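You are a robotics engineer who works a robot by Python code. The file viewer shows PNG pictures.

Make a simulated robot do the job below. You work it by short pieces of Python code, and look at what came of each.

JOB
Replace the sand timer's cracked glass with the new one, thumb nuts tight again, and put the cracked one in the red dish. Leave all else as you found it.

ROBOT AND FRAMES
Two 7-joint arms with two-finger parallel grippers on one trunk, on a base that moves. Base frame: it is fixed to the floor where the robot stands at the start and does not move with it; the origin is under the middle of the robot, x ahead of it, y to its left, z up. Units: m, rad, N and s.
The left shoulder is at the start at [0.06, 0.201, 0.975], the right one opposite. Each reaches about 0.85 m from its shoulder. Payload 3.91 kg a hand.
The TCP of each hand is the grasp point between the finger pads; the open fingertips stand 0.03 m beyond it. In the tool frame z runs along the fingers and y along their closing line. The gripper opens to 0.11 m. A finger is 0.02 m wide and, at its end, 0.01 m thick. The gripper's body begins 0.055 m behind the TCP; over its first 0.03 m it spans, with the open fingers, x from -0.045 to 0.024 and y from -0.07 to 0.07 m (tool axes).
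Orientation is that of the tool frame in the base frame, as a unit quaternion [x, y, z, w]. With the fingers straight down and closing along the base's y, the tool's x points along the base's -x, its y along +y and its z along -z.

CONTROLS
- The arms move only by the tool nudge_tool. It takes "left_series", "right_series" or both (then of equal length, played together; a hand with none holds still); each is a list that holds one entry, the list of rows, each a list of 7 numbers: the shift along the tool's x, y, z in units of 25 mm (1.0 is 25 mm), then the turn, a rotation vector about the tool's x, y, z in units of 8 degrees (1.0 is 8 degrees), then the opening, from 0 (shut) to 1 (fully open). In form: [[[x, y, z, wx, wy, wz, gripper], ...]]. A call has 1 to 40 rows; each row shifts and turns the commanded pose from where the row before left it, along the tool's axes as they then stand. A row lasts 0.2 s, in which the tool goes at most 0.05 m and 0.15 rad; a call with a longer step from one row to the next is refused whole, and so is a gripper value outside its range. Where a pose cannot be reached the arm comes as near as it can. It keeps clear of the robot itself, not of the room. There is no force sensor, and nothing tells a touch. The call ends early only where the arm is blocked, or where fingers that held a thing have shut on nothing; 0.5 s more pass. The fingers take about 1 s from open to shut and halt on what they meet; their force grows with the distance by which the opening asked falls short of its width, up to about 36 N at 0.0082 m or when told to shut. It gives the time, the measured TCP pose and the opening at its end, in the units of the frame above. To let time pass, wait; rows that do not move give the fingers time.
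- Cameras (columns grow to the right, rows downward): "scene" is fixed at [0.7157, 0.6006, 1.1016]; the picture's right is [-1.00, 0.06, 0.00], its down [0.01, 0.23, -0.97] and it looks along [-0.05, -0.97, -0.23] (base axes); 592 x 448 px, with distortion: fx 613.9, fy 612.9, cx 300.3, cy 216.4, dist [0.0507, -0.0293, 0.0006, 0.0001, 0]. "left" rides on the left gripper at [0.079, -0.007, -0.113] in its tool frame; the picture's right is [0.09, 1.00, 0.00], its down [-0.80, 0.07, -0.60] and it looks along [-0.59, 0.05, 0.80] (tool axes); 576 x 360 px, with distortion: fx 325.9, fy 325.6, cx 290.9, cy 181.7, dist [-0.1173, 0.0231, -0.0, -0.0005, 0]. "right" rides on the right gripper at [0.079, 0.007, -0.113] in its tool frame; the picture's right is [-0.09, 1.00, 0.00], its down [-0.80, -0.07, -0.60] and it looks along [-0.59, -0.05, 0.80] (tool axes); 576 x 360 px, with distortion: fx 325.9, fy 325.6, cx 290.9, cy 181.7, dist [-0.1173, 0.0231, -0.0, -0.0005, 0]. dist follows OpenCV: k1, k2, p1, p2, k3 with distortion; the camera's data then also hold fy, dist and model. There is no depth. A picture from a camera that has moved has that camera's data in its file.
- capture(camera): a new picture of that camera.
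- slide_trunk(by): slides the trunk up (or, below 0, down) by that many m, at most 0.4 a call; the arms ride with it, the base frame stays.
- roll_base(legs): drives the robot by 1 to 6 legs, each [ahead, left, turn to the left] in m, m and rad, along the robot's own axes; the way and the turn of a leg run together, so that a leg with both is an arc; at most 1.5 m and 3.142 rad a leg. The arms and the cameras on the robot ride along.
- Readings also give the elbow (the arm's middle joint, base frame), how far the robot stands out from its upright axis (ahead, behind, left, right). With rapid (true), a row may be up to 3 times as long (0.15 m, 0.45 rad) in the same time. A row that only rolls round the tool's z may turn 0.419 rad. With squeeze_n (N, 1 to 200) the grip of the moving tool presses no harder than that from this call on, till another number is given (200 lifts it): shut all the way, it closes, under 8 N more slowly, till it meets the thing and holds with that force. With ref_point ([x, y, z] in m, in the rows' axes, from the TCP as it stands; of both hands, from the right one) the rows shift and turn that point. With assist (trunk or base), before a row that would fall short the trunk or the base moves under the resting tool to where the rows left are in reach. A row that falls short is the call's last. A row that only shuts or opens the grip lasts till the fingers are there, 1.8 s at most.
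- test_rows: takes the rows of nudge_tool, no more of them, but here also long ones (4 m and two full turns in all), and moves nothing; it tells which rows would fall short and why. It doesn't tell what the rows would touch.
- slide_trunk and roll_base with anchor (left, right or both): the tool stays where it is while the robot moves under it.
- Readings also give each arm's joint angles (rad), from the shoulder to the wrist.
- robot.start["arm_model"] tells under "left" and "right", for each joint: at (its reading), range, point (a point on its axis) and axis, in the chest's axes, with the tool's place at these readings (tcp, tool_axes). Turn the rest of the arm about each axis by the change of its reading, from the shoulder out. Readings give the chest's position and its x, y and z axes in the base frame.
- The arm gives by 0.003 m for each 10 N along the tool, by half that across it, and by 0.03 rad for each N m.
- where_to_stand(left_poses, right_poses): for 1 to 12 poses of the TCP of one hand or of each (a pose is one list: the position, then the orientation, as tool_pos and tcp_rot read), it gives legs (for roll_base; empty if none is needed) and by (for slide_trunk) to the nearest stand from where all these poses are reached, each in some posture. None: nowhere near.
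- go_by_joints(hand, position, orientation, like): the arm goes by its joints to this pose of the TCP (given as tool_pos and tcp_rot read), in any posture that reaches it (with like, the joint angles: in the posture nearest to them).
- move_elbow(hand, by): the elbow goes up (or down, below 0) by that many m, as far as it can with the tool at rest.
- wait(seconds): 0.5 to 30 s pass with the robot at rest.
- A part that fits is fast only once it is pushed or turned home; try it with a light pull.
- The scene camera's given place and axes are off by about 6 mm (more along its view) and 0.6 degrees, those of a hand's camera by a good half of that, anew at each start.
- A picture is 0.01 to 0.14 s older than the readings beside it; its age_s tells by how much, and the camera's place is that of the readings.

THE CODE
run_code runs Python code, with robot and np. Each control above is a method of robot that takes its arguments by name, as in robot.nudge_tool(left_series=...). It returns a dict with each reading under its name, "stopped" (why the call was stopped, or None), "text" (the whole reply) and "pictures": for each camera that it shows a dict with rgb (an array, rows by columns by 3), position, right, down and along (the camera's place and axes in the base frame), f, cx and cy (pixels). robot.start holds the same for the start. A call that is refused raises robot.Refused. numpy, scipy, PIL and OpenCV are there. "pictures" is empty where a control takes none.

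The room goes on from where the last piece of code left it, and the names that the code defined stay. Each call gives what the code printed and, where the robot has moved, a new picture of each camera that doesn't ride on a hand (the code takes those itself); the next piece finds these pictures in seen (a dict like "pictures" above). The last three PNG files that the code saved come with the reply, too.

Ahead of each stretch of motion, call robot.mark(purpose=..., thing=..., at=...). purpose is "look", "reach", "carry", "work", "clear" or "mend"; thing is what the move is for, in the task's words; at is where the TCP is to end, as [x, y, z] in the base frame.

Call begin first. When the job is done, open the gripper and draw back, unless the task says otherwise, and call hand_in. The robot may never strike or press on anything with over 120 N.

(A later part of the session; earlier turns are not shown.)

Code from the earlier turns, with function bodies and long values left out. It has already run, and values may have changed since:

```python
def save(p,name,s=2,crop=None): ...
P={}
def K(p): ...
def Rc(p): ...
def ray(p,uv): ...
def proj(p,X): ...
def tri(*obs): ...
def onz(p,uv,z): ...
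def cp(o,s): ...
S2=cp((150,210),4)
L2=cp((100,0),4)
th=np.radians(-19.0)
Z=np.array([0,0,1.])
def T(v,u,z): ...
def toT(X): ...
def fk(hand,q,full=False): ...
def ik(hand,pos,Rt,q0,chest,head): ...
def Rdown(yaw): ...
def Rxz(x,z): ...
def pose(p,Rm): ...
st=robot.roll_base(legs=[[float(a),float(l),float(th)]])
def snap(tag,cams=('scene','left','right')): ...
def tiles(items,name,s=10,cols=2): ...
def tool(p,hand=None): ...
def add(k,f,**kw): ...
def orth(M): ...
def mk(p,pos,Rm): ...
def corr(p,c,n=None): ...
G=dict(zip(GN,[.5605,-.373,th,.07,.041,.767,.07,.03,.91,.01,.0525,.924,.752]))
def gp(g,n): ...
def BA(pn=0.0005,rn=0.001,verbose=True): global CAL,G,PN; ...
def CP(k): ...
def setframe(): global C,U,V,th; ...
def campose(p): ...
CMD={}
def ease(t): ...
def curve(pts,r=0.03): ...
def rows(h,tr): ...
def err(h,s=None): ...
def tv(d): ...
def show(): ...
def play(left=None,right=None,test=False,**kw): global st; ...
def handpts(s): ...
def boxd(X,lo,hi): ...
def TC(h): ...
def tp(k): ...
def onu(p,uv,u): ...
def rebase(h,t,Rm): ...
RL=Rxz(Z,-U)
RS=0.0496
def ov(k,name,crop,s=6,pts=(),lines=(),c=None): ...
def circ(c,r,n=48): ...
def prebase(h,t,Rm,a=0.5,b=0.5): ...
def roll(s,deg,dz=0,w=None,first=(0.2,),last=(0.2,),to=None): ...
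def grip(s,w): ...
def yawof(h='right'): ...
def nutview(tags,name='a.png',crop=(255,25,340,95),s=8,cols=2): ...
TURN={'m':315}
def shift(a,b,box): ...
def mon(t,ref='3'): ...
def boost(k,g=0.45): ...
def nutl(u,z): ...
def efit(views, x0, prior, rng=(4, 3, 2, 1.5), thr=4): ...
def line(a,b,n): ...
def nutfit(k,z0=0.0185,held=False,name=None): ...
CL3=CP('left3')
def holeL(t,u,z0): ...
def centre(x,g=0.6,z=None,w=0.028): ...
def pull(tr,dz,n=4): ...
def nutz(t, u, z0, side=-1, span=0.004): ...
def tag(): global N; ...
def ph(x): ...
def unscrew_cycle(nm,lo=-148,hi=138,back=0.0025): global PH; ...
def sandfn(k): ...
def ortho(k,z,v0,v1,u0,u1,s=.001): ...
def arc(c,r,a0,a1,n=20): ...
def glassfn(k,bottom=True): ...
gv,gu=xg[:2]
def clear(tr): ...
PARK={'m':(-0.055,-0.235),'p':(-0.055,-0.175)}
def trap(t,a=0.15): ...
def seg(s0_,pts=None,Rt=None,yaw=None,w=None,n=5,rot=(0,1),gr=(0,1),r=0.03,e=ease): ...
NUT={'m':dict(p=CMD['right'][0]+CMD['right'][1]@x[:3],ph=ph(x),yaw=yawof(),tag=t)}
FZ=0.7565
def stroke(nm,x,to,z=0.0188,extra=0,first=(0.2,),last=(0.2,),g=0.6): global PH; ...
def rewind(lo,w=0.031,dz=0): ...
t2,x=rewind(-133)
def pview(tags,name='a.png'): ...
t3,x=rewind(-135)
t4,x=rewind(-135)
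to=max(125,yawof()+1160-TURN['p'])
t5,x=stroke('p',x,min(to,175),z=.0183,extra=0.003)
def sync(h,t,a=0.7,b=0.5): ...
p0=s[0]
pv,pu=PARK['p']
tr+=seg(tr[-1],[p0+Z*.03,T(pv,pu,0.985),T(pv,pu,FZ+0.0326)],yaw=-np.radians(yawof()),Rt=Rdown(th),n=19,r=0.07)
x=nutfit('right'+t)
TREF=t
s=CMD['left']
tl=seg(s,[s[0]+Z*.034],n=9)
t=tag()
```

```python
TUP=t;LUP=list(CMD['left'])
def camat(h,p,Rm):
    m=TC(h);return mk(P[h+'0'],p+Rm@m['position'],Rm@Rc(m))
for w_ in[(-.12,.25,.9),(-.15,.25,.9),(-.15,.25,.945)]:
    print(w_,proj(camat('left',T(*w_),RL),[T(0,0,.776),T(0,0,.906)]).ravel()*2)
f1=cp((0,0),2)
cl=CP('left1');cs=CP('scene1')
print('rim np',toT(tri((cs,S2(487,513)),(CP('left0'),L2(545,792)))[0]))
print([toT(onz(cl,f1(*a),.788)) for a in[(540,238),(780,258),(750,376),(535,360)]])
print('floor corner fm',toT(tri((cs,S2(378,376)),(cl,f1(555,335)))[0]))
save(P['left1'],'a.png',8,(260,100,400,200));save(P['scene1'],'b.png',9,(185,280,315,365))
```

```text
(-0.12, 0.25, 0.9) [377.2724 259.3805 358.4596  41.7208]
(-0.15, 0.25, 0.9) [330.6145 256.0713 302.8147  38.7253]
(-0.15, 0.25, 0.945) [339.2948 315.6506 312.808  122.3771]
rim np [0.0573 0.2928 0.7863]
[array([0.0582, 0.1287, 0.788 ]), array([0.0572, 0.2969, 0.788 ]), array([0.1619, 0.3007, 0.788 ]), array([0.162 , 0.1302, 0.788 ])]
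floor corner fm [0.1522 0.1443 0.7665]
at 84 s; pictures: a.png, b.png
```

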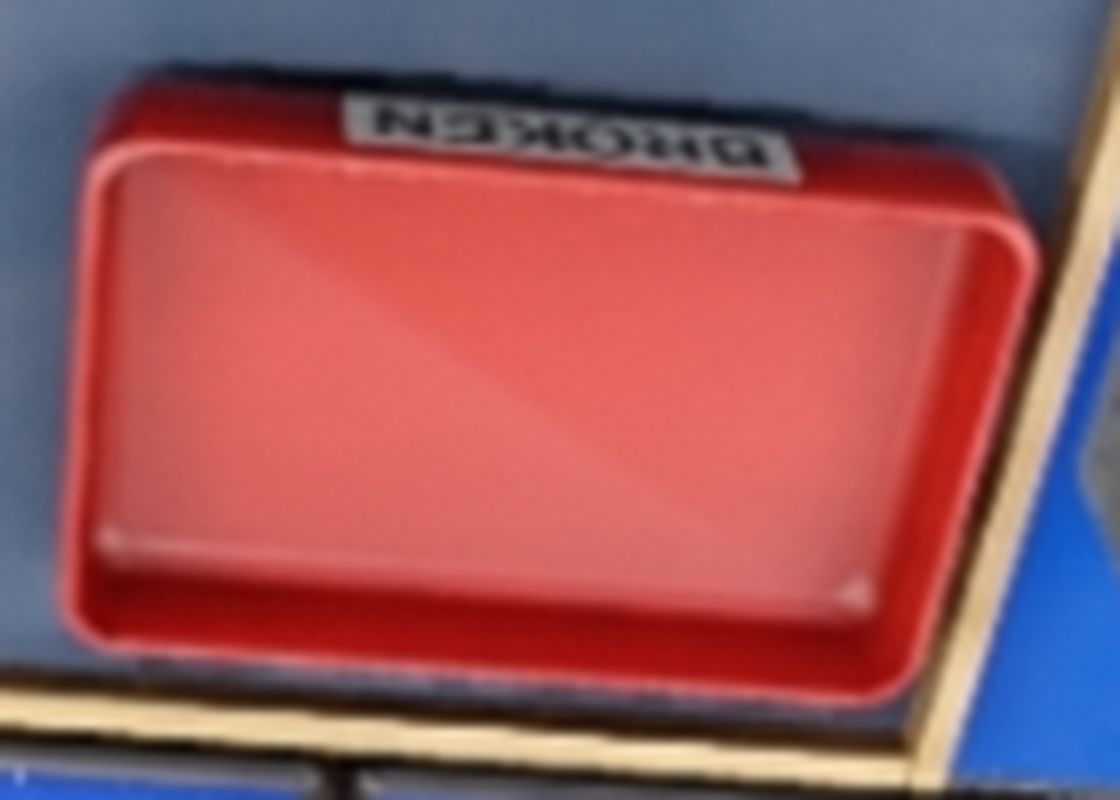

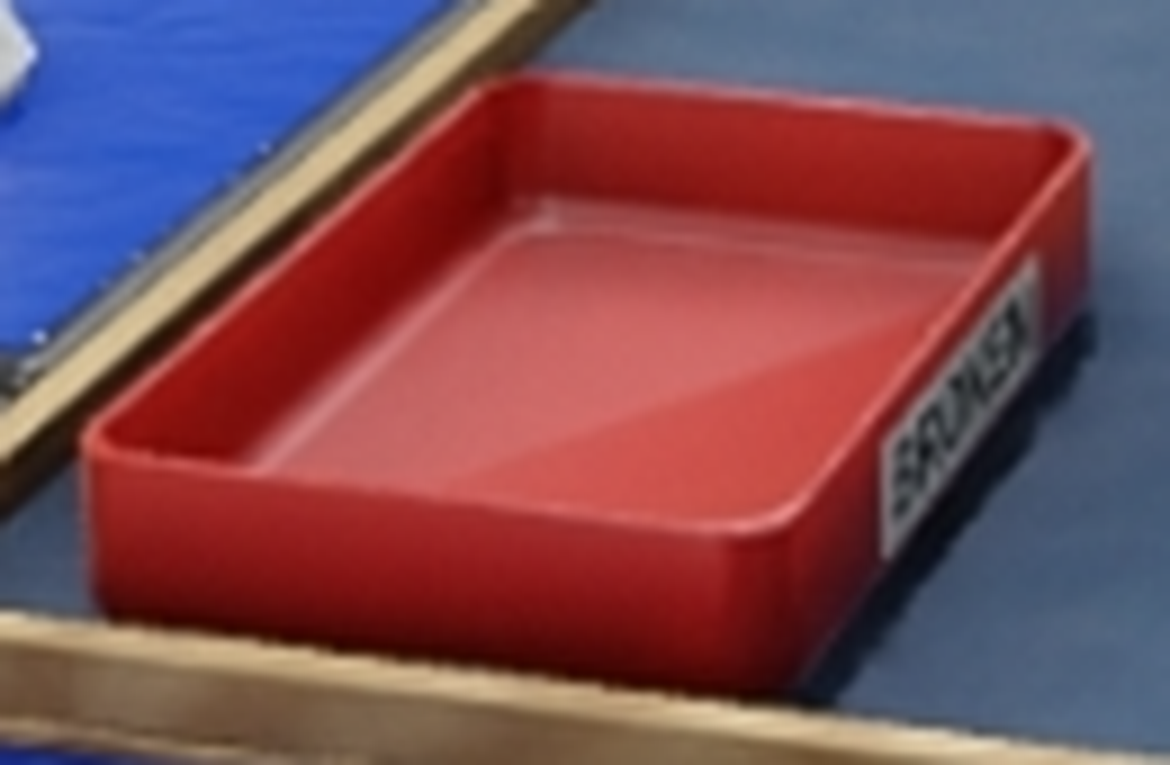

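```python
fs=cp((185,280),9);fl=cp((260,100),8)
o,d1=ray(cl,fl(200,205));_,d2=ray(cl,fl(730,535));nn=np.cross(d1,d2)
for a in[(460,487),(940,307)]:
    o2,d=ray(cs,fs(*a));print('dish floor',toT(o2+d*((o-o2)@nn)/(d@nn)))
s=CMD['left'];tl=seg(s,[T(-0.02,0.10,0.953),T(-0.09,0.2,0.945),T(-0.14,0.25,0.91)],n=12,r=0.06)
s=CMD['right'];ZG=0.9065
tr=seg(s,[s[0]+Z*.2,T(-0.0005,0,0.995),T(-0.0005,0,ZG)],yaw=np.radians(45),w=0.066,n=22,r=0.05,rot=(0.3,.7),gr=(0.25,.6))
def mind(a,b): return np.linalg.norm(a[:,None]-b[None],axis=2).min()
def platepts(s): return np.array([toT(s[0]+s[1]@np.array([.005,y,z])) for y in(-.03,0,.03) for z in(.04,.08,.118)])
studs=np.array([[0,a,z] for a in(RS,-RS) for z in(.88,.9,.915,.93)])
print([(round(mind(np.r_[handpts(a),platepts(a)],handpts(b)),3).item(),round(mind(studs,handpts(b)),3).item()) for a,b in zip(tl+[tl[-1]]*20,tr)]);print([c[1] for c in clear(tr)]);print([toT(a[0]) for a in tr[-9:]])
play(tl,tr,test=True)
```

```text
dish floor [0.1292 0.2364 0.7596]
dish floor [0.0795 0.1486 0.7597]
[(0.067, 0.056), (0.071, 0.057), (0.083, 0.057), (0.1, 0.056), (0.122, 0.056), (0.15, 0.057), (0.172, 0.059), (0.2, 0.071), (0.225, 0.09), (0.241, 0.094), (0.239, 0.077), (0.217, 0.06), (0.192, 0.055), (0.172, 0.052), (0.154, 0.042), (0.138, 0.031), (0.128, 0.026), (0.126, 0.027), (0.125, 0.027), (0.119, 0.027), (0.116, 0.027), (0.115, 0.027)]
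[0.058, 0.058, 0.058, 0.058, 0.06, 0.069, 0.085, 0.087, 0.089, 0.096, 0.099, 0.102, 0.11, 0.123, 0.137, 0.148, 0.148, 0.144, 0.142, 0.14, 0.136, 0.134]
[array([-0.0185, -0.058 ,  0.993 ]), array([-0.0106, -0.0326,  0.9925]), array([-0.004 , -0.0113,  0.9828]), array([-0.0009, -0.0013,  0.9636]), array([-0.0005,  0.    ,  0.9444]), array([-0.0005,  0.    ,  0.9286]), array([-0.0005,  0.    ,  0.9166]), array([-0.0005,  0.    ,  0.9091]), array([-0.0005,  0.    ,  0.9065])]
left_series 22 max step 0.031134903593263104 0.0
right_series 22 max step 0.029545158979800847 0.10499974781958171
every row is in reach
at 84 s; pictures: scene
```

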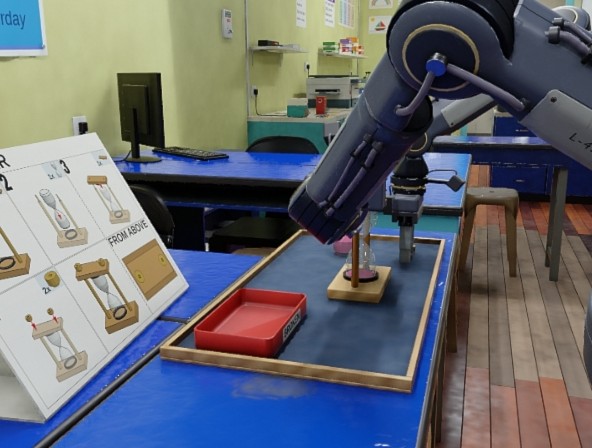

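```python
robot.mark(purpose='reach',thing='cracked glass (left hand holds the top plate aside)',at=list(map(float,tr[-1][0])))
play(tl,tr);t=tag();snap(t);TG0=t;save(P['left'+t],'left.png',2);save(P['right'+t],'right.png',2)
```

```text
t 89.4 stopped None chest [0.1475, -0.0207, 0.9746]
left cmd [-0.14  0.25  0.91] err mm [ 1.2 -1.5  1.6] mrad [1. 2. 1.] w 0.0597 q [0.401, 0.703, 0.171, 2.133, 1.162, 1.222, 0.353]
right cmd [-0.0005  0.      0.9065] err mm [ 0.9 -0.7  1.4] mrad [-3.  1. -6.] w 0.0648 q [0.466, 0.744, 0.935, 1.557, -0.929, 1.381, -0.094]
at 89 s; pictures: scene, left.png, right.png
```

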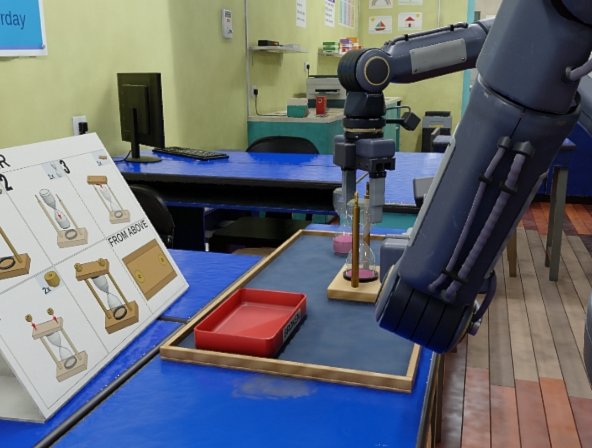

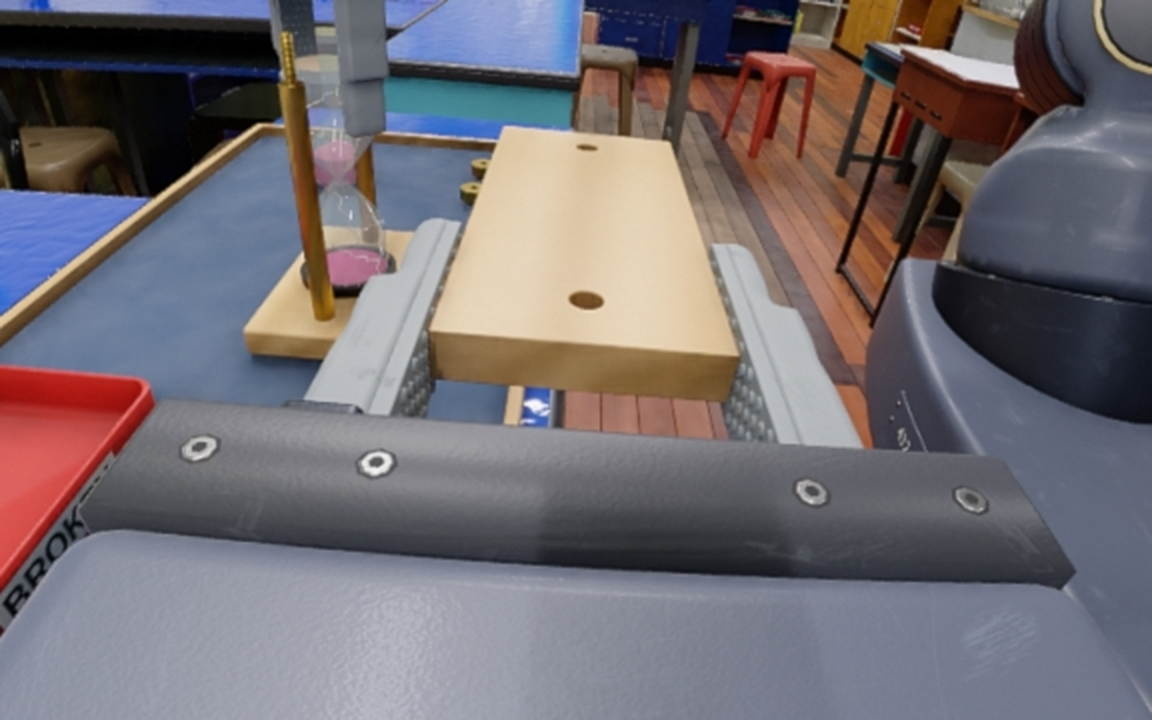

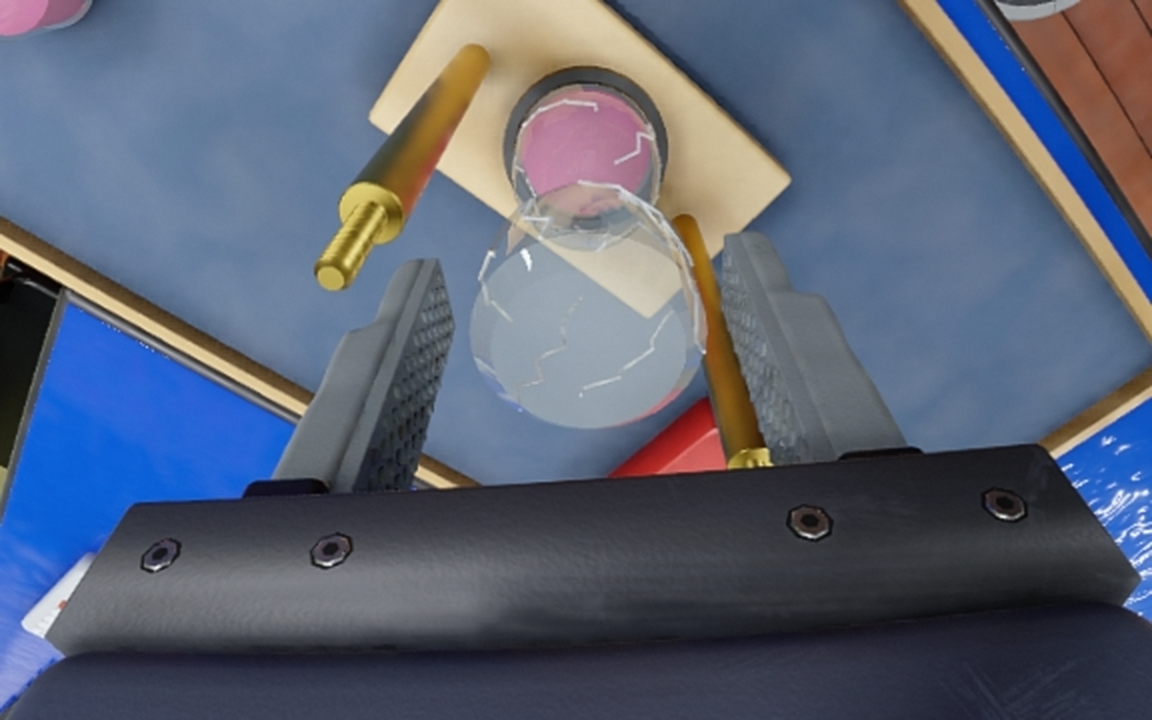

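```python
k='right'+TG0;c=CP(k);tt,Rm=tp(k);print(toT(tt))
def topfit(k,x0):
    c=CP(k);x,e=efit([(P[k]['rgb'],lambda x:[proj(c,circ(T(*x),.025,60))])],x0,[.002,.002,.0007],rng=(3,2,1.5,1));tt,Rm=tp(k);print('glass shoulder',x,'in tool',(Rm.T@(T(*x)-tt)*1e3).round(2),round(e,2));return x
xt=topfit(k,[0,0,.9005])
d=toT(c['position']);a=np.arctan2(d[1],d[0])
def ringfn(c,a): return lambda x:[proj(c,arc(T(x[0],x[1],.7755),x[2],a-1.4,a+1.4,30))]
xr,e=efit([(P[k]['rgb'],ringfn(c,a))],[0,0,.03],[.003]*3);print(xr,e)
ov(k,'a.png',(150,10,400,225),5,[gp(G,n) for n in('bfm','bnp','bfp')]+[T(0,-RS,.93)],[circ(T(*xt),.025),circ(T(xr[0],xr[1],.7755),xr[2]),circ(T(xt[0],xt[1],.7805),.025)])
ov('left'+TG0,'b.png',(115,10,215,185),7,[T(0,RS,.93),gp(G,'bfp')],[circ(T(0,0,.7755),.03),circ(T(0,0,.7805),.03)])
```

```text
[0.0004 0.0017 0.9063]
glass shoulder [ 0.0003 -0.0003  0.9023] in tool [ 1.39 -1.4   3.94] 0.02
[0.0005 0.0032 0.0299] 0.09002767953299566
at 89 s; pictures: a.png, b.png
```

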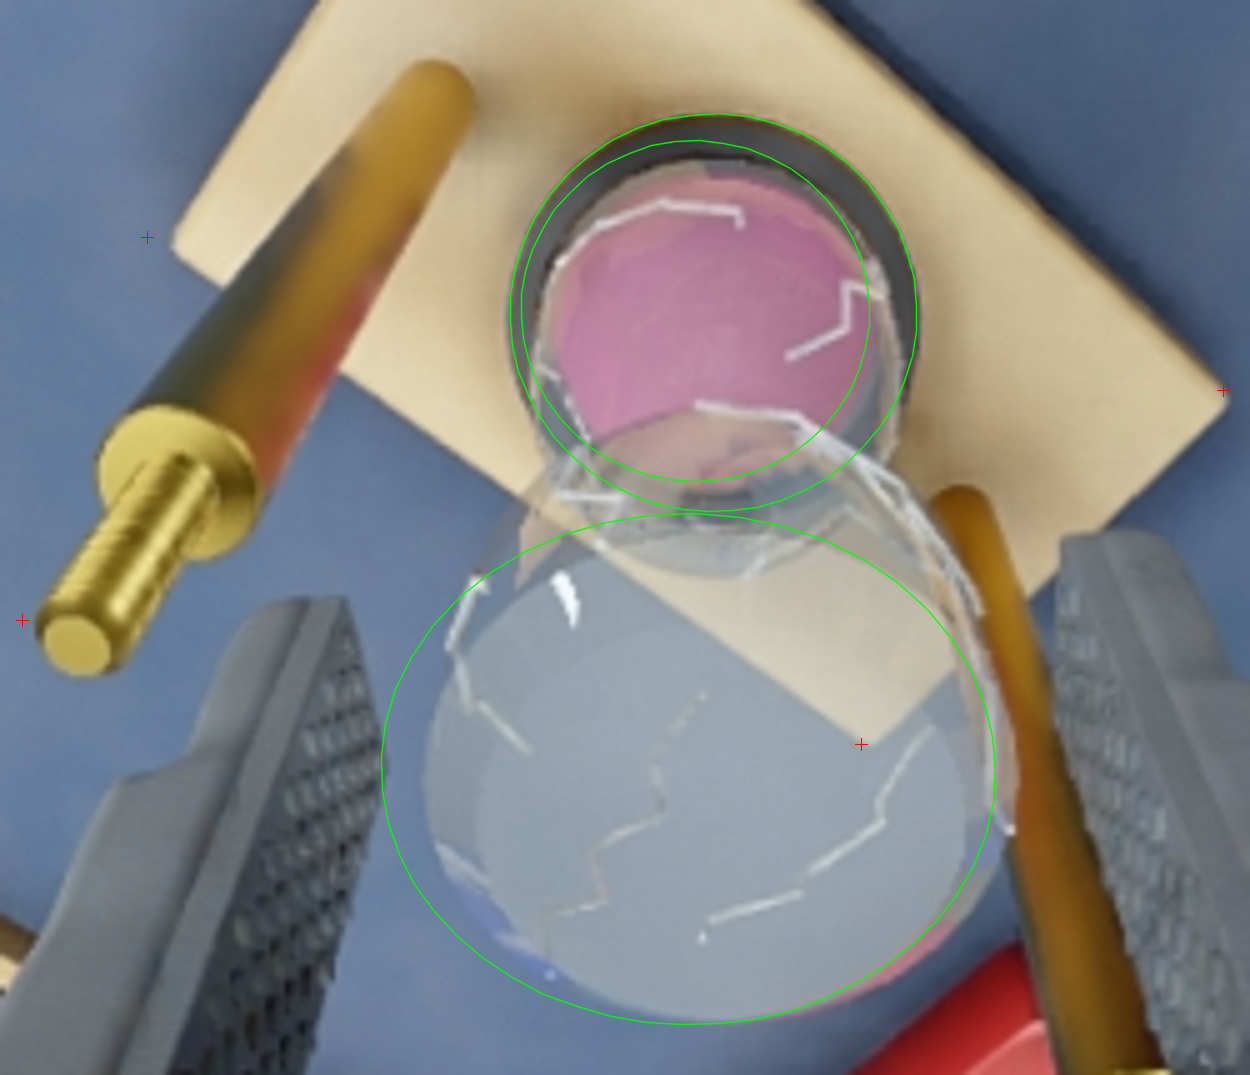

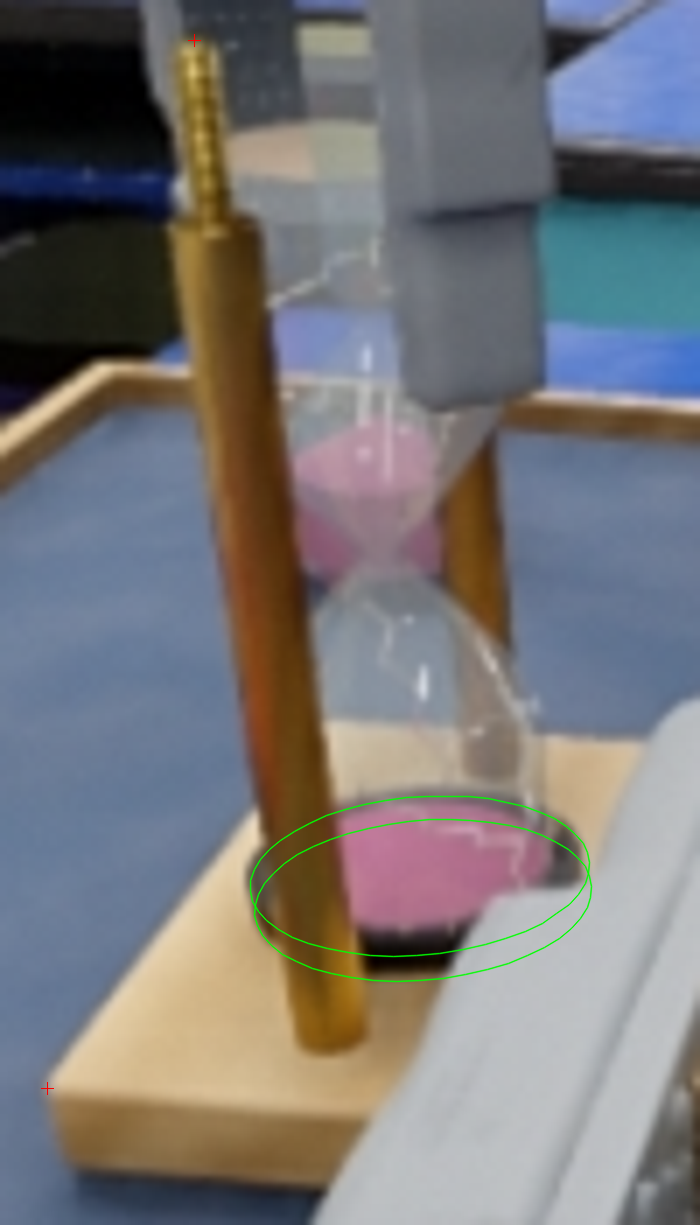

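```python
xt=topfit(k,[0.0005,0.003,.9005])
xin=Rm.T@(T(*xt)-tt);print('ring in tool',Rm.T@(T(xr[0],xr[1],.7755)-tt))
assert np.hypot(*xin[:2])<.003
tr=centre(xin,g=0.8,w=0.056);tr+=grip(tr[-1],0.0)
play(right=tr,squeeze_n=7);t=tag();snap(t);TG1=t
tiles([(P['right'+a],(200,20,390,225)) for a in(TG0,TG1)],'a.png',4)
```

```text
glass shoulder [0.001  0.0037 0.8988] in tool [-1.94  1.02  7.5 ] 0.12
ring in tool [-0.0016  0.0009  0.1308]
t 90.9 stopped None chest [0.1475, -0.0207, 0.9746]
left cmd [-0.14  0.25  0.91] err mm [ 1.3 -1.4  1.5] mrad [2. 1. 1.] w 0.0597 q [0.401, 0.703, 0.171, 2.133, 1.162, 1.222, 0.353]
right cmd [0.     0.0017 0.9065] err mm [-0.3  0.9  1.7] mrad [ 0. -0. -4.] w 0.0489 q [0.463, 0.744, 0.935, 1.553, -0.925, 1.381, -0.096]
at 91 s; pictures: scene, a.png
```

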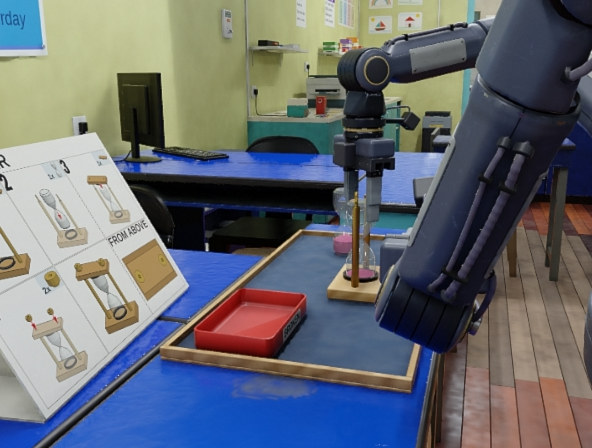

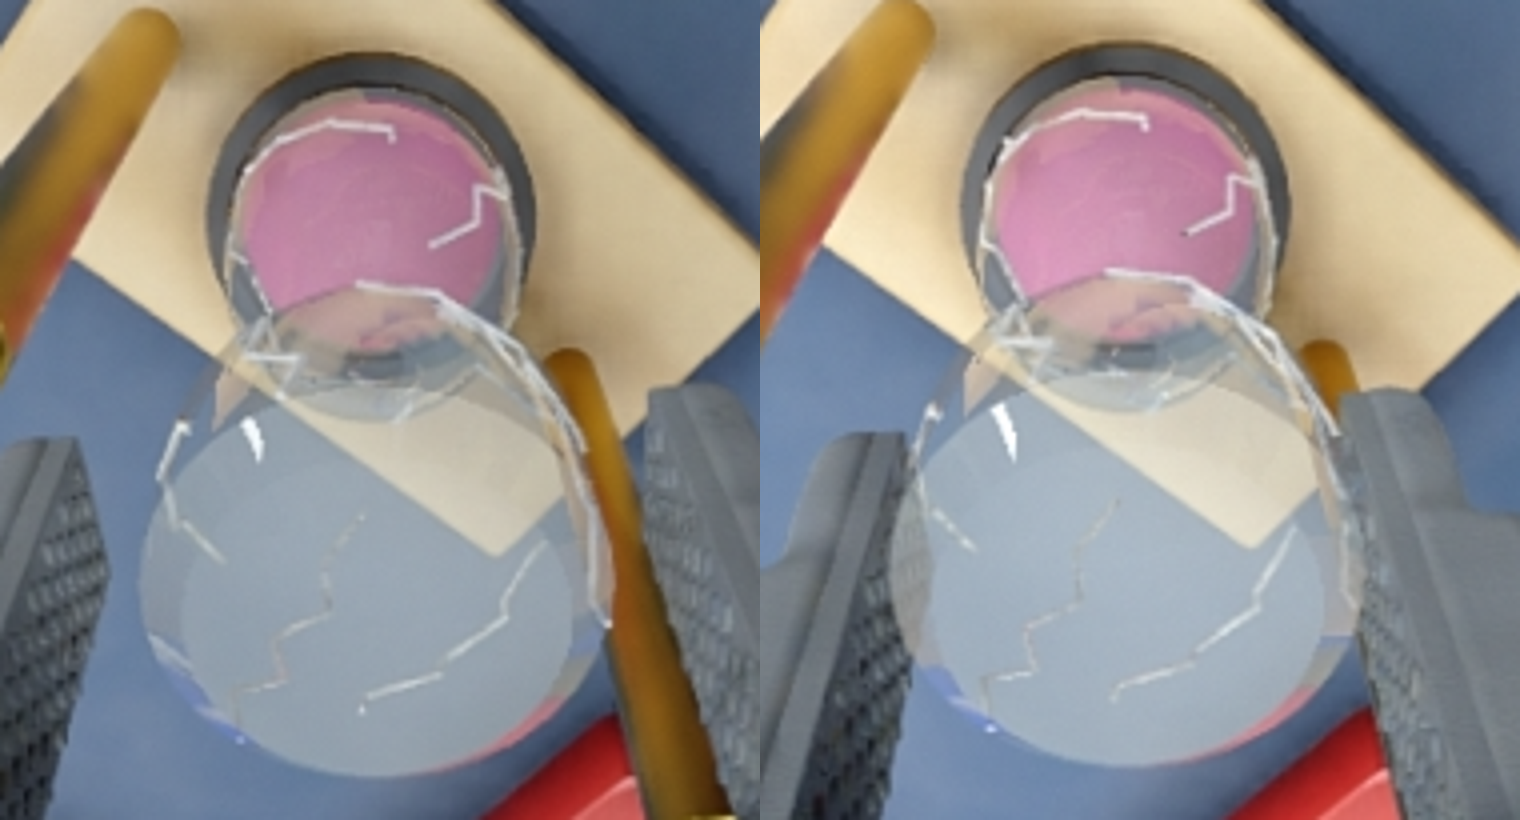

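```python
sync('right',TG1,0.8);print(toT(CMD['right'][0]),toT(tp('right'+TG1)[0]));RHOME=list(CMD['right'])
s=CMD['right'];z0=s[0][2]
tr=[[s[0]+Z*d,s[1],s[2]] for d in(0.002,0.007)]
tr+=seg(tr[-1],[s[0]+Z*.042,T(0.09,0.003,z0+.042),T(0.107,0.2,z0+.042),T(0.107,0.2,z0-.0155)],n=24,r=0.04)
print([toT(a[0]).round(3) for a in tr]);print(min(mind(studs,handpts(b)) for b in tr));play(right=tr,test=True)
```

```text
[0.0001 0.0025 0.9078] [0.0005 0.0028 0.908 ]
[array([0.   , 0.003, 0.91 ]), array([0.   , 0.003, 0.915]), array([0.   , 0.003, 0.917]), array([0.   , 0.003, 0.922]), array([0.   , 0.003, 0.93 ]), array([0.003, 0.003, 0.94 ]), array([0.013, 0.003, 0.947]), array([0.028, 0.003, 0.949]), array([0.045, 0.003, 0.95 ]), array([0.064, 0.004, 0.95 ]), array([0.081, 0.013, 0.95 ]), array([0.091, 0.031, 0.95 ]), array([0.094, 0.052, 0.95 ]), array([0.096, 0.073, 0.95 ]), array([0.098, 0.094, 0.95 ]), array([0.1  , 0.116, 0.95 ]), array([0.101, 0.136, 0.95 ]), array([0.103, 0.156, 0.95 ]), array([0.105, 0.174, 0.949]), array([0.106, 0.19 , 0.943]), array([0.107, 0.199, 0.931]), array([0.107, 0.2  , 0.918]), array([0.107, 0.2  , 0.907]), array([0.107, 0.2  , 0.899]), array([0.107, 0.2  , 0.894]), array([0.107, 0.2  , 0.892])]
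0.031550887463623355
right_series 26 max step 0.021475726016516303 0.0
every row is in reach
at 91 s; pictures: scene
```

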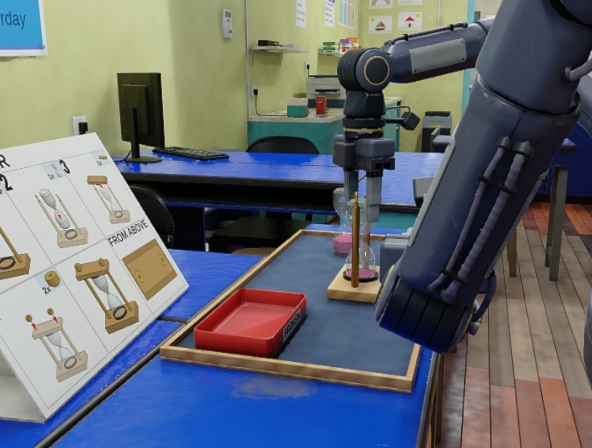

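```python
robot.mark(purpose='carry',thing='cracked glass (into the red dish)',at=list(map(float,tr[-1][0])))
play(right=seg(s,[s[0]+Z*.018],n=4));t=tag();snap(t)
def pinkc(k,box=(230,20,360,130)):
    a=P[k]['rgb'].astype(float)[box[1]:box[3],box[0]:box[2]];m=((a[...,0]-a[...,1])>35)&((a[...,2]-a[...,1])>15);yy,xx=np.nonzero(m);return np.array([xx.mean()+box[0],yy.mean()+box[1],m.sum()])
a,b=pinkc('right'+TG1),pinkc('right'+t);print(a,b);tl_=t
if np.abs(a-b)[:2].max()<2 and st['right_grip_width']>.046:
    tr=seg(CMD['right'],[s[0]+Z*.042,T(0.09,0.003,z0+.042),T(0.107,0.2,z0+.042),T(0.107,0.2,z0-.0145)],n=22,r=0.04)
    play(right=tr);t=tag();snap(t);print(pinkc('right'+t),toT(tp('right'+t)[0]));save(P['scene'+t],'b.png',6,(185,185,345,365))
tiles([(P['right'+a],(200,20,390,225)) for a in(tl_,t)],'a.png',4)
```

```text
t 92.0 stopped None chest [0.1475, -0.0206, 0.9746]
left cmd [-0.14  0.25  0.91] err mm [ 1.3 -1.4  1.5] mrad [1. 0. 3.] w 0.0597 q [0.401, 0.703, 0.171, 2.133, 1.162, 1.222, 0.353]
right cmd [0.0001 0.0025 0.9258] err mm [ 0.8  0.1 -0.4] mrad [-0. -0. -2.] w 0.049 q [0.45, 0.721, 0.944, 1.531, -0.901, 1.414, -0.11]
[ 290.7815   70.5364 2183.    ] [ 290.7541   70.2288 2216.    ]
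t 97.5 stopped None chest [0.1481, -0.0204, 0.975]
left cmd [-0.14  0.25  0.91] err mm [ 1.1 -0.3  0.8] mrad [1. 2. 1.] w 0.0597 q [0.401, 0.703, 0.171, 2.135, 1.162, 1.222, 0.353]
right cmd [0.107  0.2    0.8933] err mm [ 1.2 -2.7 -0.5] mrad [-2. -1. -2.] w 0.049 q [-0.138, 1.222, 0.805, 0.796, -1.035, 1.571, -0.058]
[ 290.3048   71.4857 2858.    ] [0.1081 0.198  0.891 ]
at 97 s; pictures: scene, b.png, a.png
```

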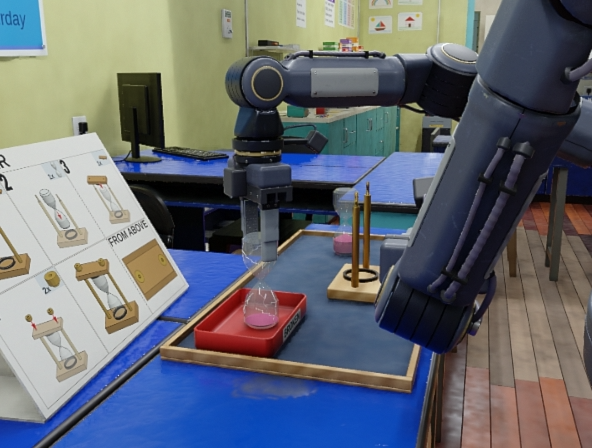

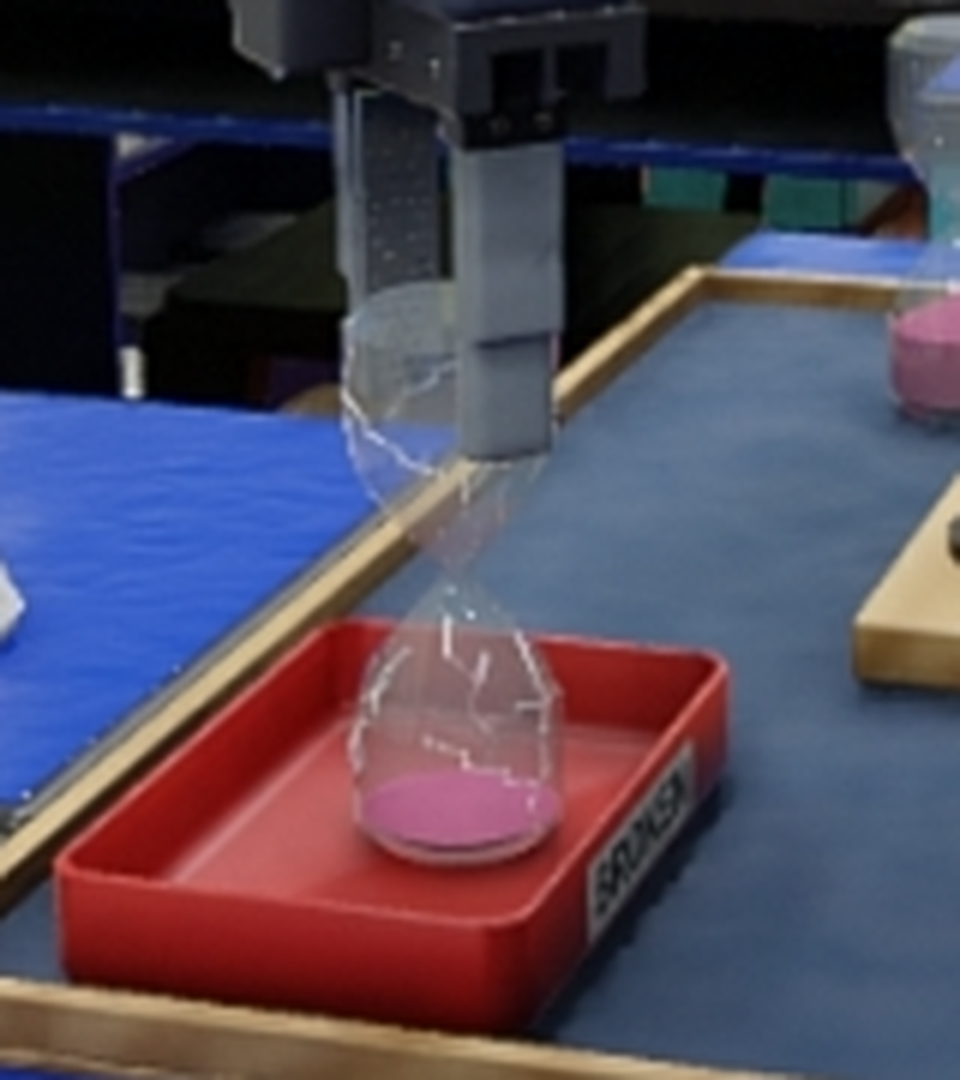

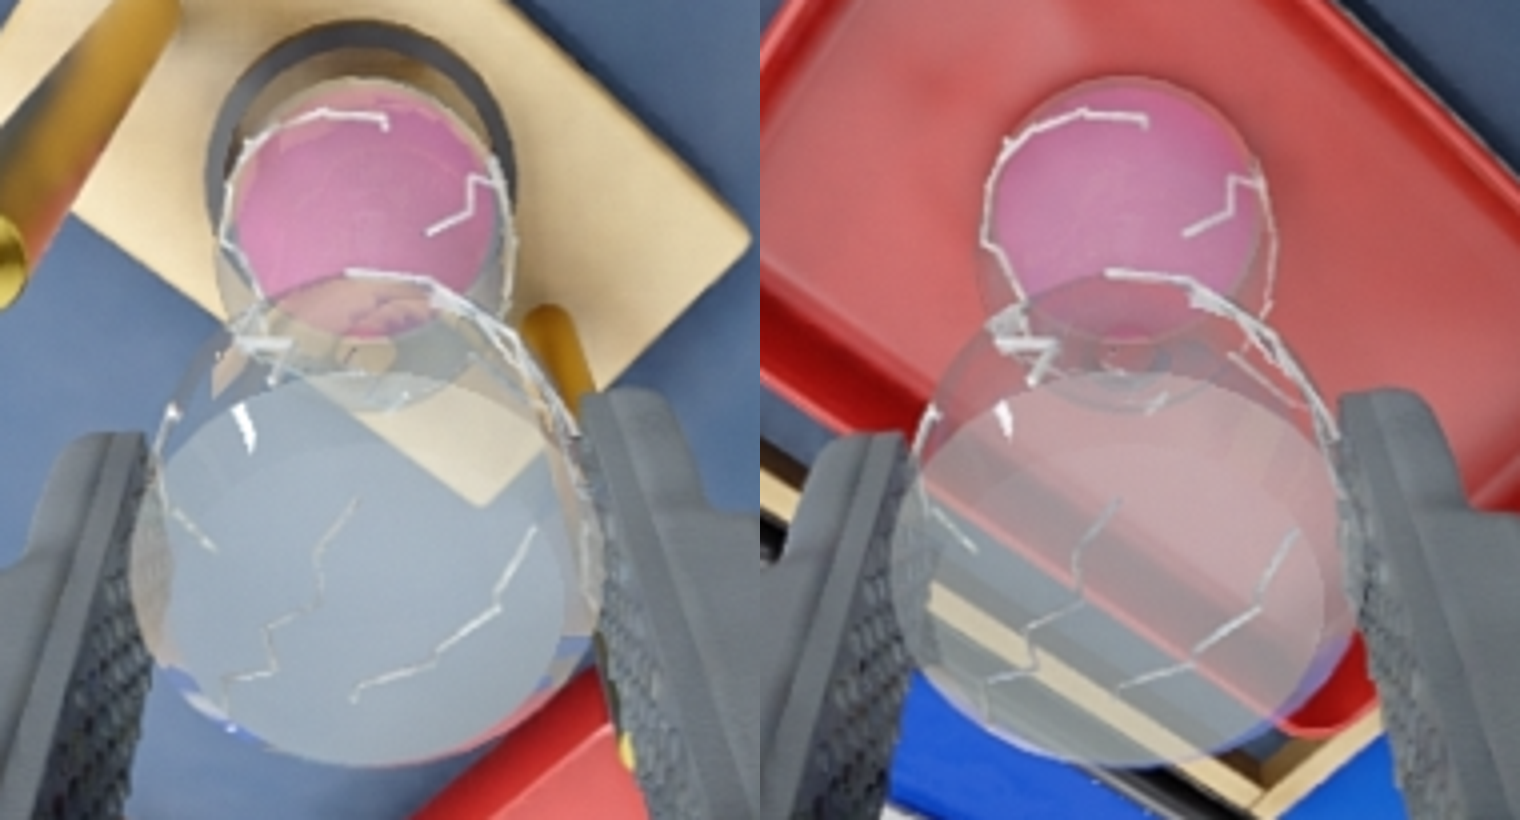

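```python
td=t;sync('right',t,0.6)
s=CMD['right'];tr=[[s[0]-Z*.0008,s[1],s[2]]];tr+=grip(tr[-1],0.068)
robot.mark(purpose='clear',thing='cracked glass',at=list(map(float,tr[-1][0])))
play(right=tr);t=tag();snap(t);a,b=pinkc('right'+td),pinkc('right'+t);print(a,b,shift('scene'+td,'scene'+t,(242,295,282,332)));te=t
if np.abs(a-b)[:2].max()<2.5:
    s=CMD['right'];ZG2=FZ+0.1322
    tr=seg(s,[s[0]+Z*.085,T(gv,gu,0.975),T(gv,gu,ZG2)],n=22,r=0.04)
    print([toT(a[0]).round(3) for a in tr])
    robot.mark(purpose='reach',thing='new glass',at=list(map(float,tr[-1][0])))
    play(right=tr);t=tag();snap(t);TN0=t;save(P['right'+t],'right.png',2)
    xt=topfit('right'+t,[gv,gu,.881])
tiles([(P['right'+a],(200,20,390,225)) for a in(te,t)],'a.png',4)
```

```text
t 98.3 stopped None chest [0.1481, -0.0204, 0.975]
left cmd [-0.14  0.25  0.91] err mm [ 1.2 -0.3  0.7] mrad [1. 2. 1.] w 0.0597 q [0.401, 0.703, 0.171, 2.135, 1.162, 1.222, 0.353]
right cmd [0.1077 0.1986 0.8916] err mm [ 1.1 -0.2 -0.3] mrad [-2.  0. -1.] w 0.068 q [-0.14, 1.225, 0.803, 0.791, -1.035, 1.571, -0.059]
[ 290.3048   71.4857 2858.    ] [ 290.3683   70.9814 2794.    ] (array([-0.1 , -0.36]), 0.967)
[array([0.108, 0.199, 0.895]), array([0.108, 0.199, 0.904]), array([0.108, 0.199, 0.919]), array([0.108, 0.198, 0.939]), array([0.107, 0.193, 0.962]), array([0.105, 0.17 , 0.976]), array([0.102, 0.139, 0.976]), array([0.099, 0.106, 0.976]), array([0.096, 0.072, 0.976]), array([0.092, 0.036, 0.976]), array([ 0.089, -0.001,  0.976]), array([ 0.085, -0.038,  0.976]), array([ 0.082, -0.074,  0.976]), array([ 0.078, -0.108,  0.975]), array([ 0.075, -0.141,  0.975]), array([ 0.072, -0.172,  0.974]), array([ 0.07 , -0.194,  0.959]), array([ 0.07 , -0.199,  0.936]), array([ 0.07 , -0.199,  0.916]), array([ 0.07 , -0.199,  0.901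]), array([ 0.07 , -0.199,  0.892]), array([ 0.07 , -0.199,  0.889])]
t 103.6 stopped None chest [0.1471, -0.0207, 0.9767]
left cmd [-0.14  0.25  0.91] err mm [ 1.6 -1.2  1.5] mrad [1. 2. 1.] w 0.0597 q [0.401, 0.709, 0.169, 2.133, 1.162, 1.222, 0.349]
right cmd [ 0.0696 -0.199   0.8887] err mm [1.9 0.9 0.2] mrad [-1.  1. -1.] w 0.068 q [0.67, 0.881, 0.888, 1.075, -0.997, 1.482, -0.658]
glass shoulder [ 0.0713 -0.1982  0.8799] in tool [-0.24  0.69  8.07] 0.1
at 104 s; pictures: scene, right.png, a.png
```

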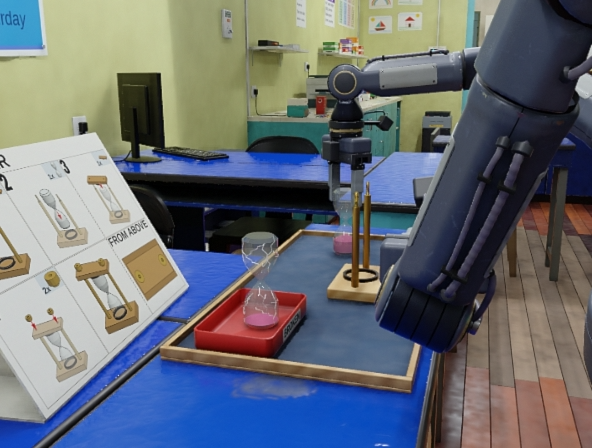

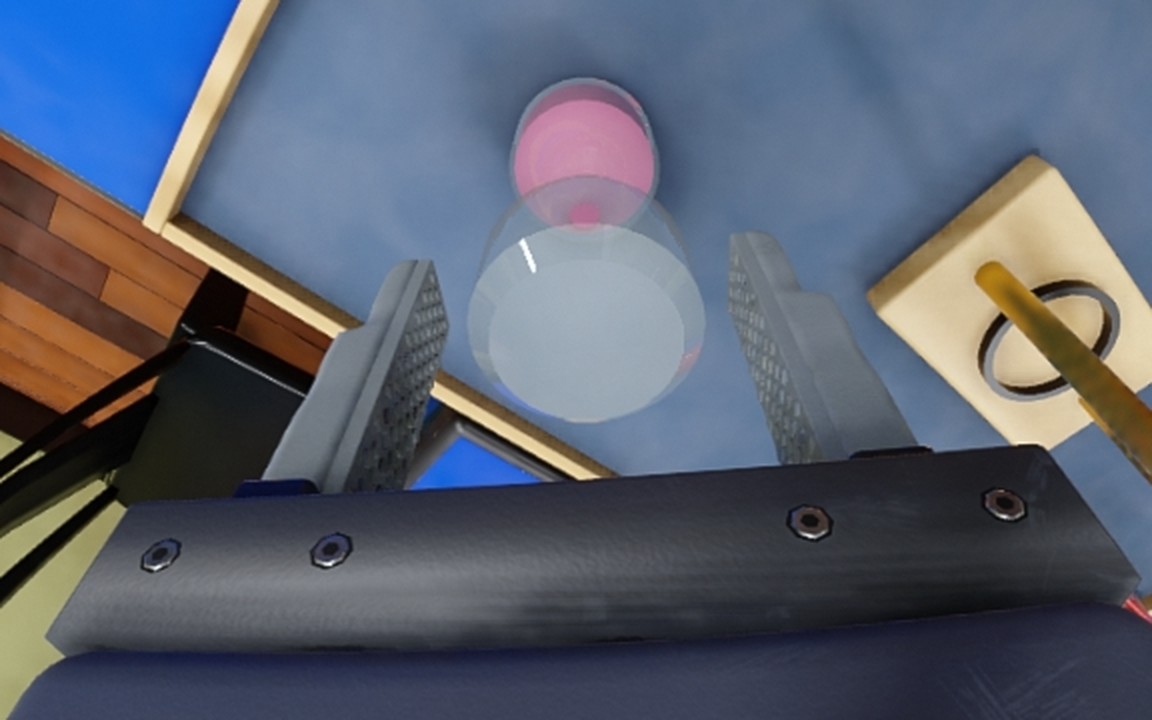

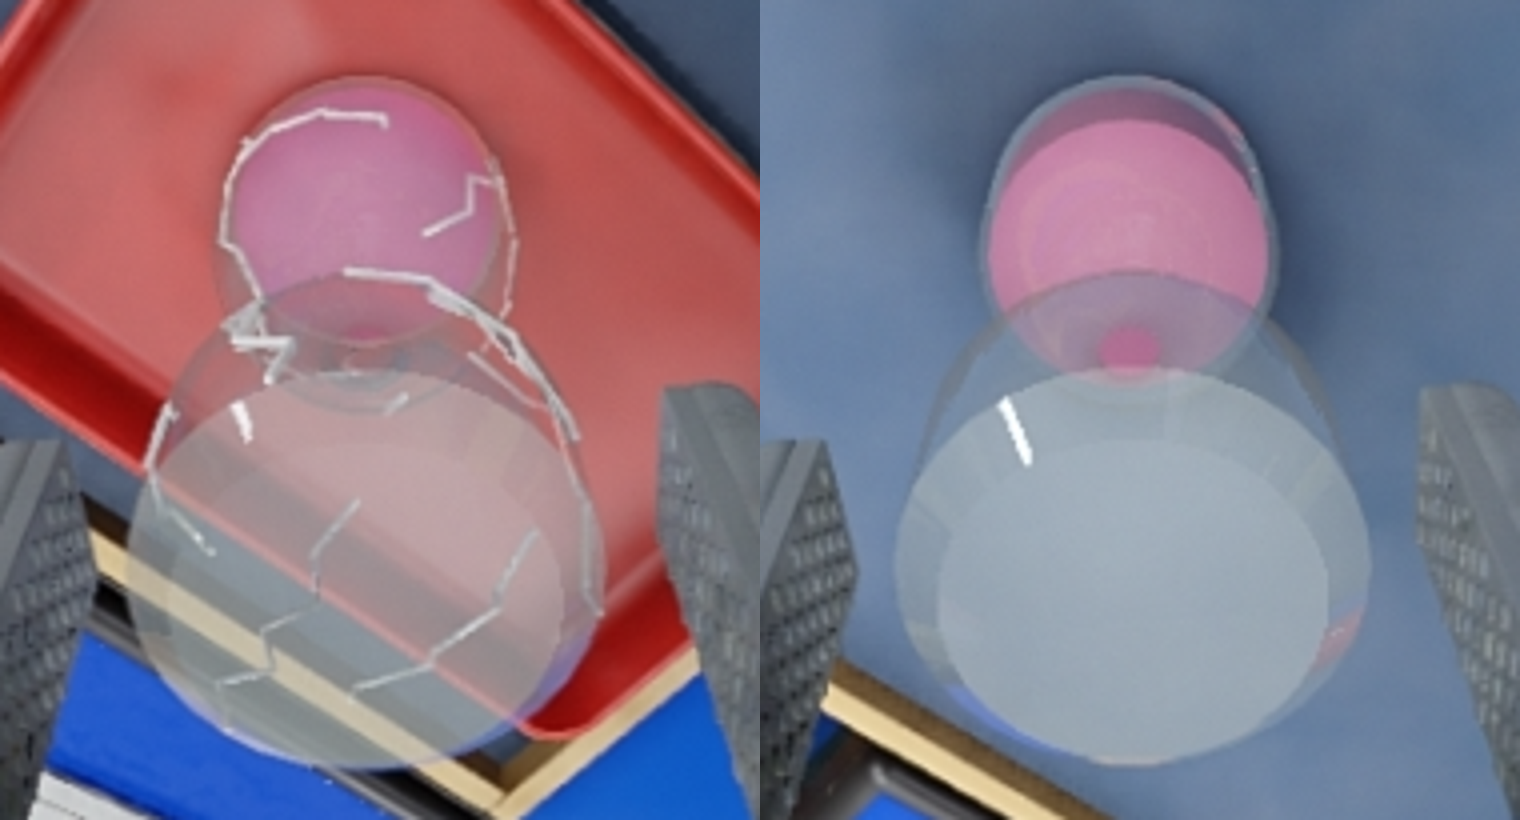

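```python
sync('right',TN0,0.7)
tr=centre(np.array([0,0.0005,0]),g=1,w=0.057);tr+=grip(tr[-1],0.0)
play(right=tr,squeeze_n=8);t=tag();snap(t);TN1=t;a=pinkc('right'+t);print(pinkc('right'+TN0),a)
assert .047<st['right_grip_width']<.052
s=CMD['right']
tr=seg(s,[s[0]+Z*.052,T(0.088,0.002,0.9405),T(0.0002,0.002,0.9405),T(0.0002,0.002,0.9215)],n=22,r=0.04)
print([toT(a[0]).round(3) for a in tr]);print(min(mind(studs,handpts(b)) for b in tr))
robot.mark(purpose='carry',thing='new glass (into the ring of the frame)',at=list(map(float,RHOME[0])))
play(right=tr);t=tag();snap(t);TN2=t;print(pinkc('right'+t))
tiles([(P['right'+a],(235,10,345,120)) for a in(tl_,t)],'a.png',7);ov('left'+t,'b.png',(115,70,215,185),8,[],[circ(T(0,0,.7755),.03)])
def ringglass(k,zr):
    c=TC('right');tc=lambda x,y,z,r,a0,a1:[[x+r*np.cos(a),y+r*np.sin(a),z] for a in np.linspace(a0,a1,31)]
    xr,e=efit([(P[k]['rgb'],lambda x:[proj(c,tc(x[0],x[1],zr,.0299,-1.3,1.3))])],[0,0],[.003]*2,rng=(4,2,1.5))
    xb,e2=efit([(P[k]['rgb'],lambda x:[proj(c,tc(x[0],x[1],.1275,.025,-1.0,1.0))])],[0,0],[.003]*2,rng=(1.5,1.2,1))
    print(k,'ring',xr*1e3,'glass foot',xb*1e3,e,e2);return xr,xb
ringglass('right'+TG1,.1323);ringglass('right'+tl_,.1503);ringglass('right'+TN1,.1323);xr,xb=ringglass('right'+t,.146)
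```

```text
t 105.9 stopped None chest [0.1471, -0.0208, 0.9767]
left cmd [-0.14  0.25  0.91] err mm [ 1.5 -1.3  1.5] mrad [1. 2. 1.] w 0.0597 q [0.401, 0.709, 0.169, 2.133, 1.162, 1.222, 0.349]
right cmd [ 0.0706 -0.1983  0.8885] err mm [-1.2 -0.1 -0. ] mrad [-2. -5. -1.] w 0.0492 q [0.675, 0.874, 0.888, 1.087, -0.997, 1.473, -0.653]
[ 290.9157   73.5578 2716.    ] [ 290.2208   73.6299 2686.    ]
[array([ 0.071, -0.198,  0.89 ]), array([ 0.071, -0.198,  0.896]), array([ 0.071, -0.198,  0.905]), array([ 0.071, -0.198,  0.917]), array([ 0.071, -0.193,  0.93 ]), array([ 0.072, -0.179,  0.938]), array([ 0.074, -0.161,  0.94 ]), array([ 0.076, -0.141,  0.941]), array([ 0.077, -0.12 ,  0.941]), array([ 0.079, -0.098,  0.941]), array([ 0.081, -0.076,  0.941]), array([ 0.083, -0.054,  0.941]), array([ 0.085, -0.033,  0.941]), array([ 0.08 , -0.012,  0.941]), array([ 0.065, -0.   ,  0.941]), array([0.047, 0.002, 0.94 ]), array([0.03 , 0.002, 0.94 ]), array([0.016, 0.002, 0.939]), array([0.004, 0.002, 0.936]), array([0.   , 0.002, 0.929]), array([0.   , 0.002, 0.923]), array([0.   , 0.002, 0.922])]
0.032074541953817336
t 110.7 stopped None chest [0.1473, -0.0221, 0.9744]
left cmd [-0.14  0.25  0.91] err mm [ 1.1 -0.3  1.7] mrad [1. 0. 3.] w 0.0597 q [0.403, 0.705, 0.169, 2.133, 1.162, 1.223, 0.353]
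right cmd [0.0002 0.002  0.9215] err mm [-0.4  0.1 -0.8] mrad [-1. -4. -1.] w 0.0492 q [0.456, 0.719, 0.941, 1.545, -0.904, 1.4, -0.106]
[ 291.3826   74.1775 2462.    ]
right25 ring [-0.0442 -0.0413] glass foot [-0.0124  0.0376] 0.1148966501767209 0.12450860125733876
right26 ring [ 0.4218 -0.8901] glass foot [-0.283  -0.5104] 0.014378426542706374 0.17061415302610117
right30 ring [-2.7436 -0.7125] glass foot [0.1197 0.0588] 0.05160494076495268 0.10871114347033375
right31 ring [-0.8186 -0.9708] glass foot [-0.0975 -0.5588] 0.1020083943515497 0.12577409111314913
at 111 s; pictures: scene, a.png, b.png
```

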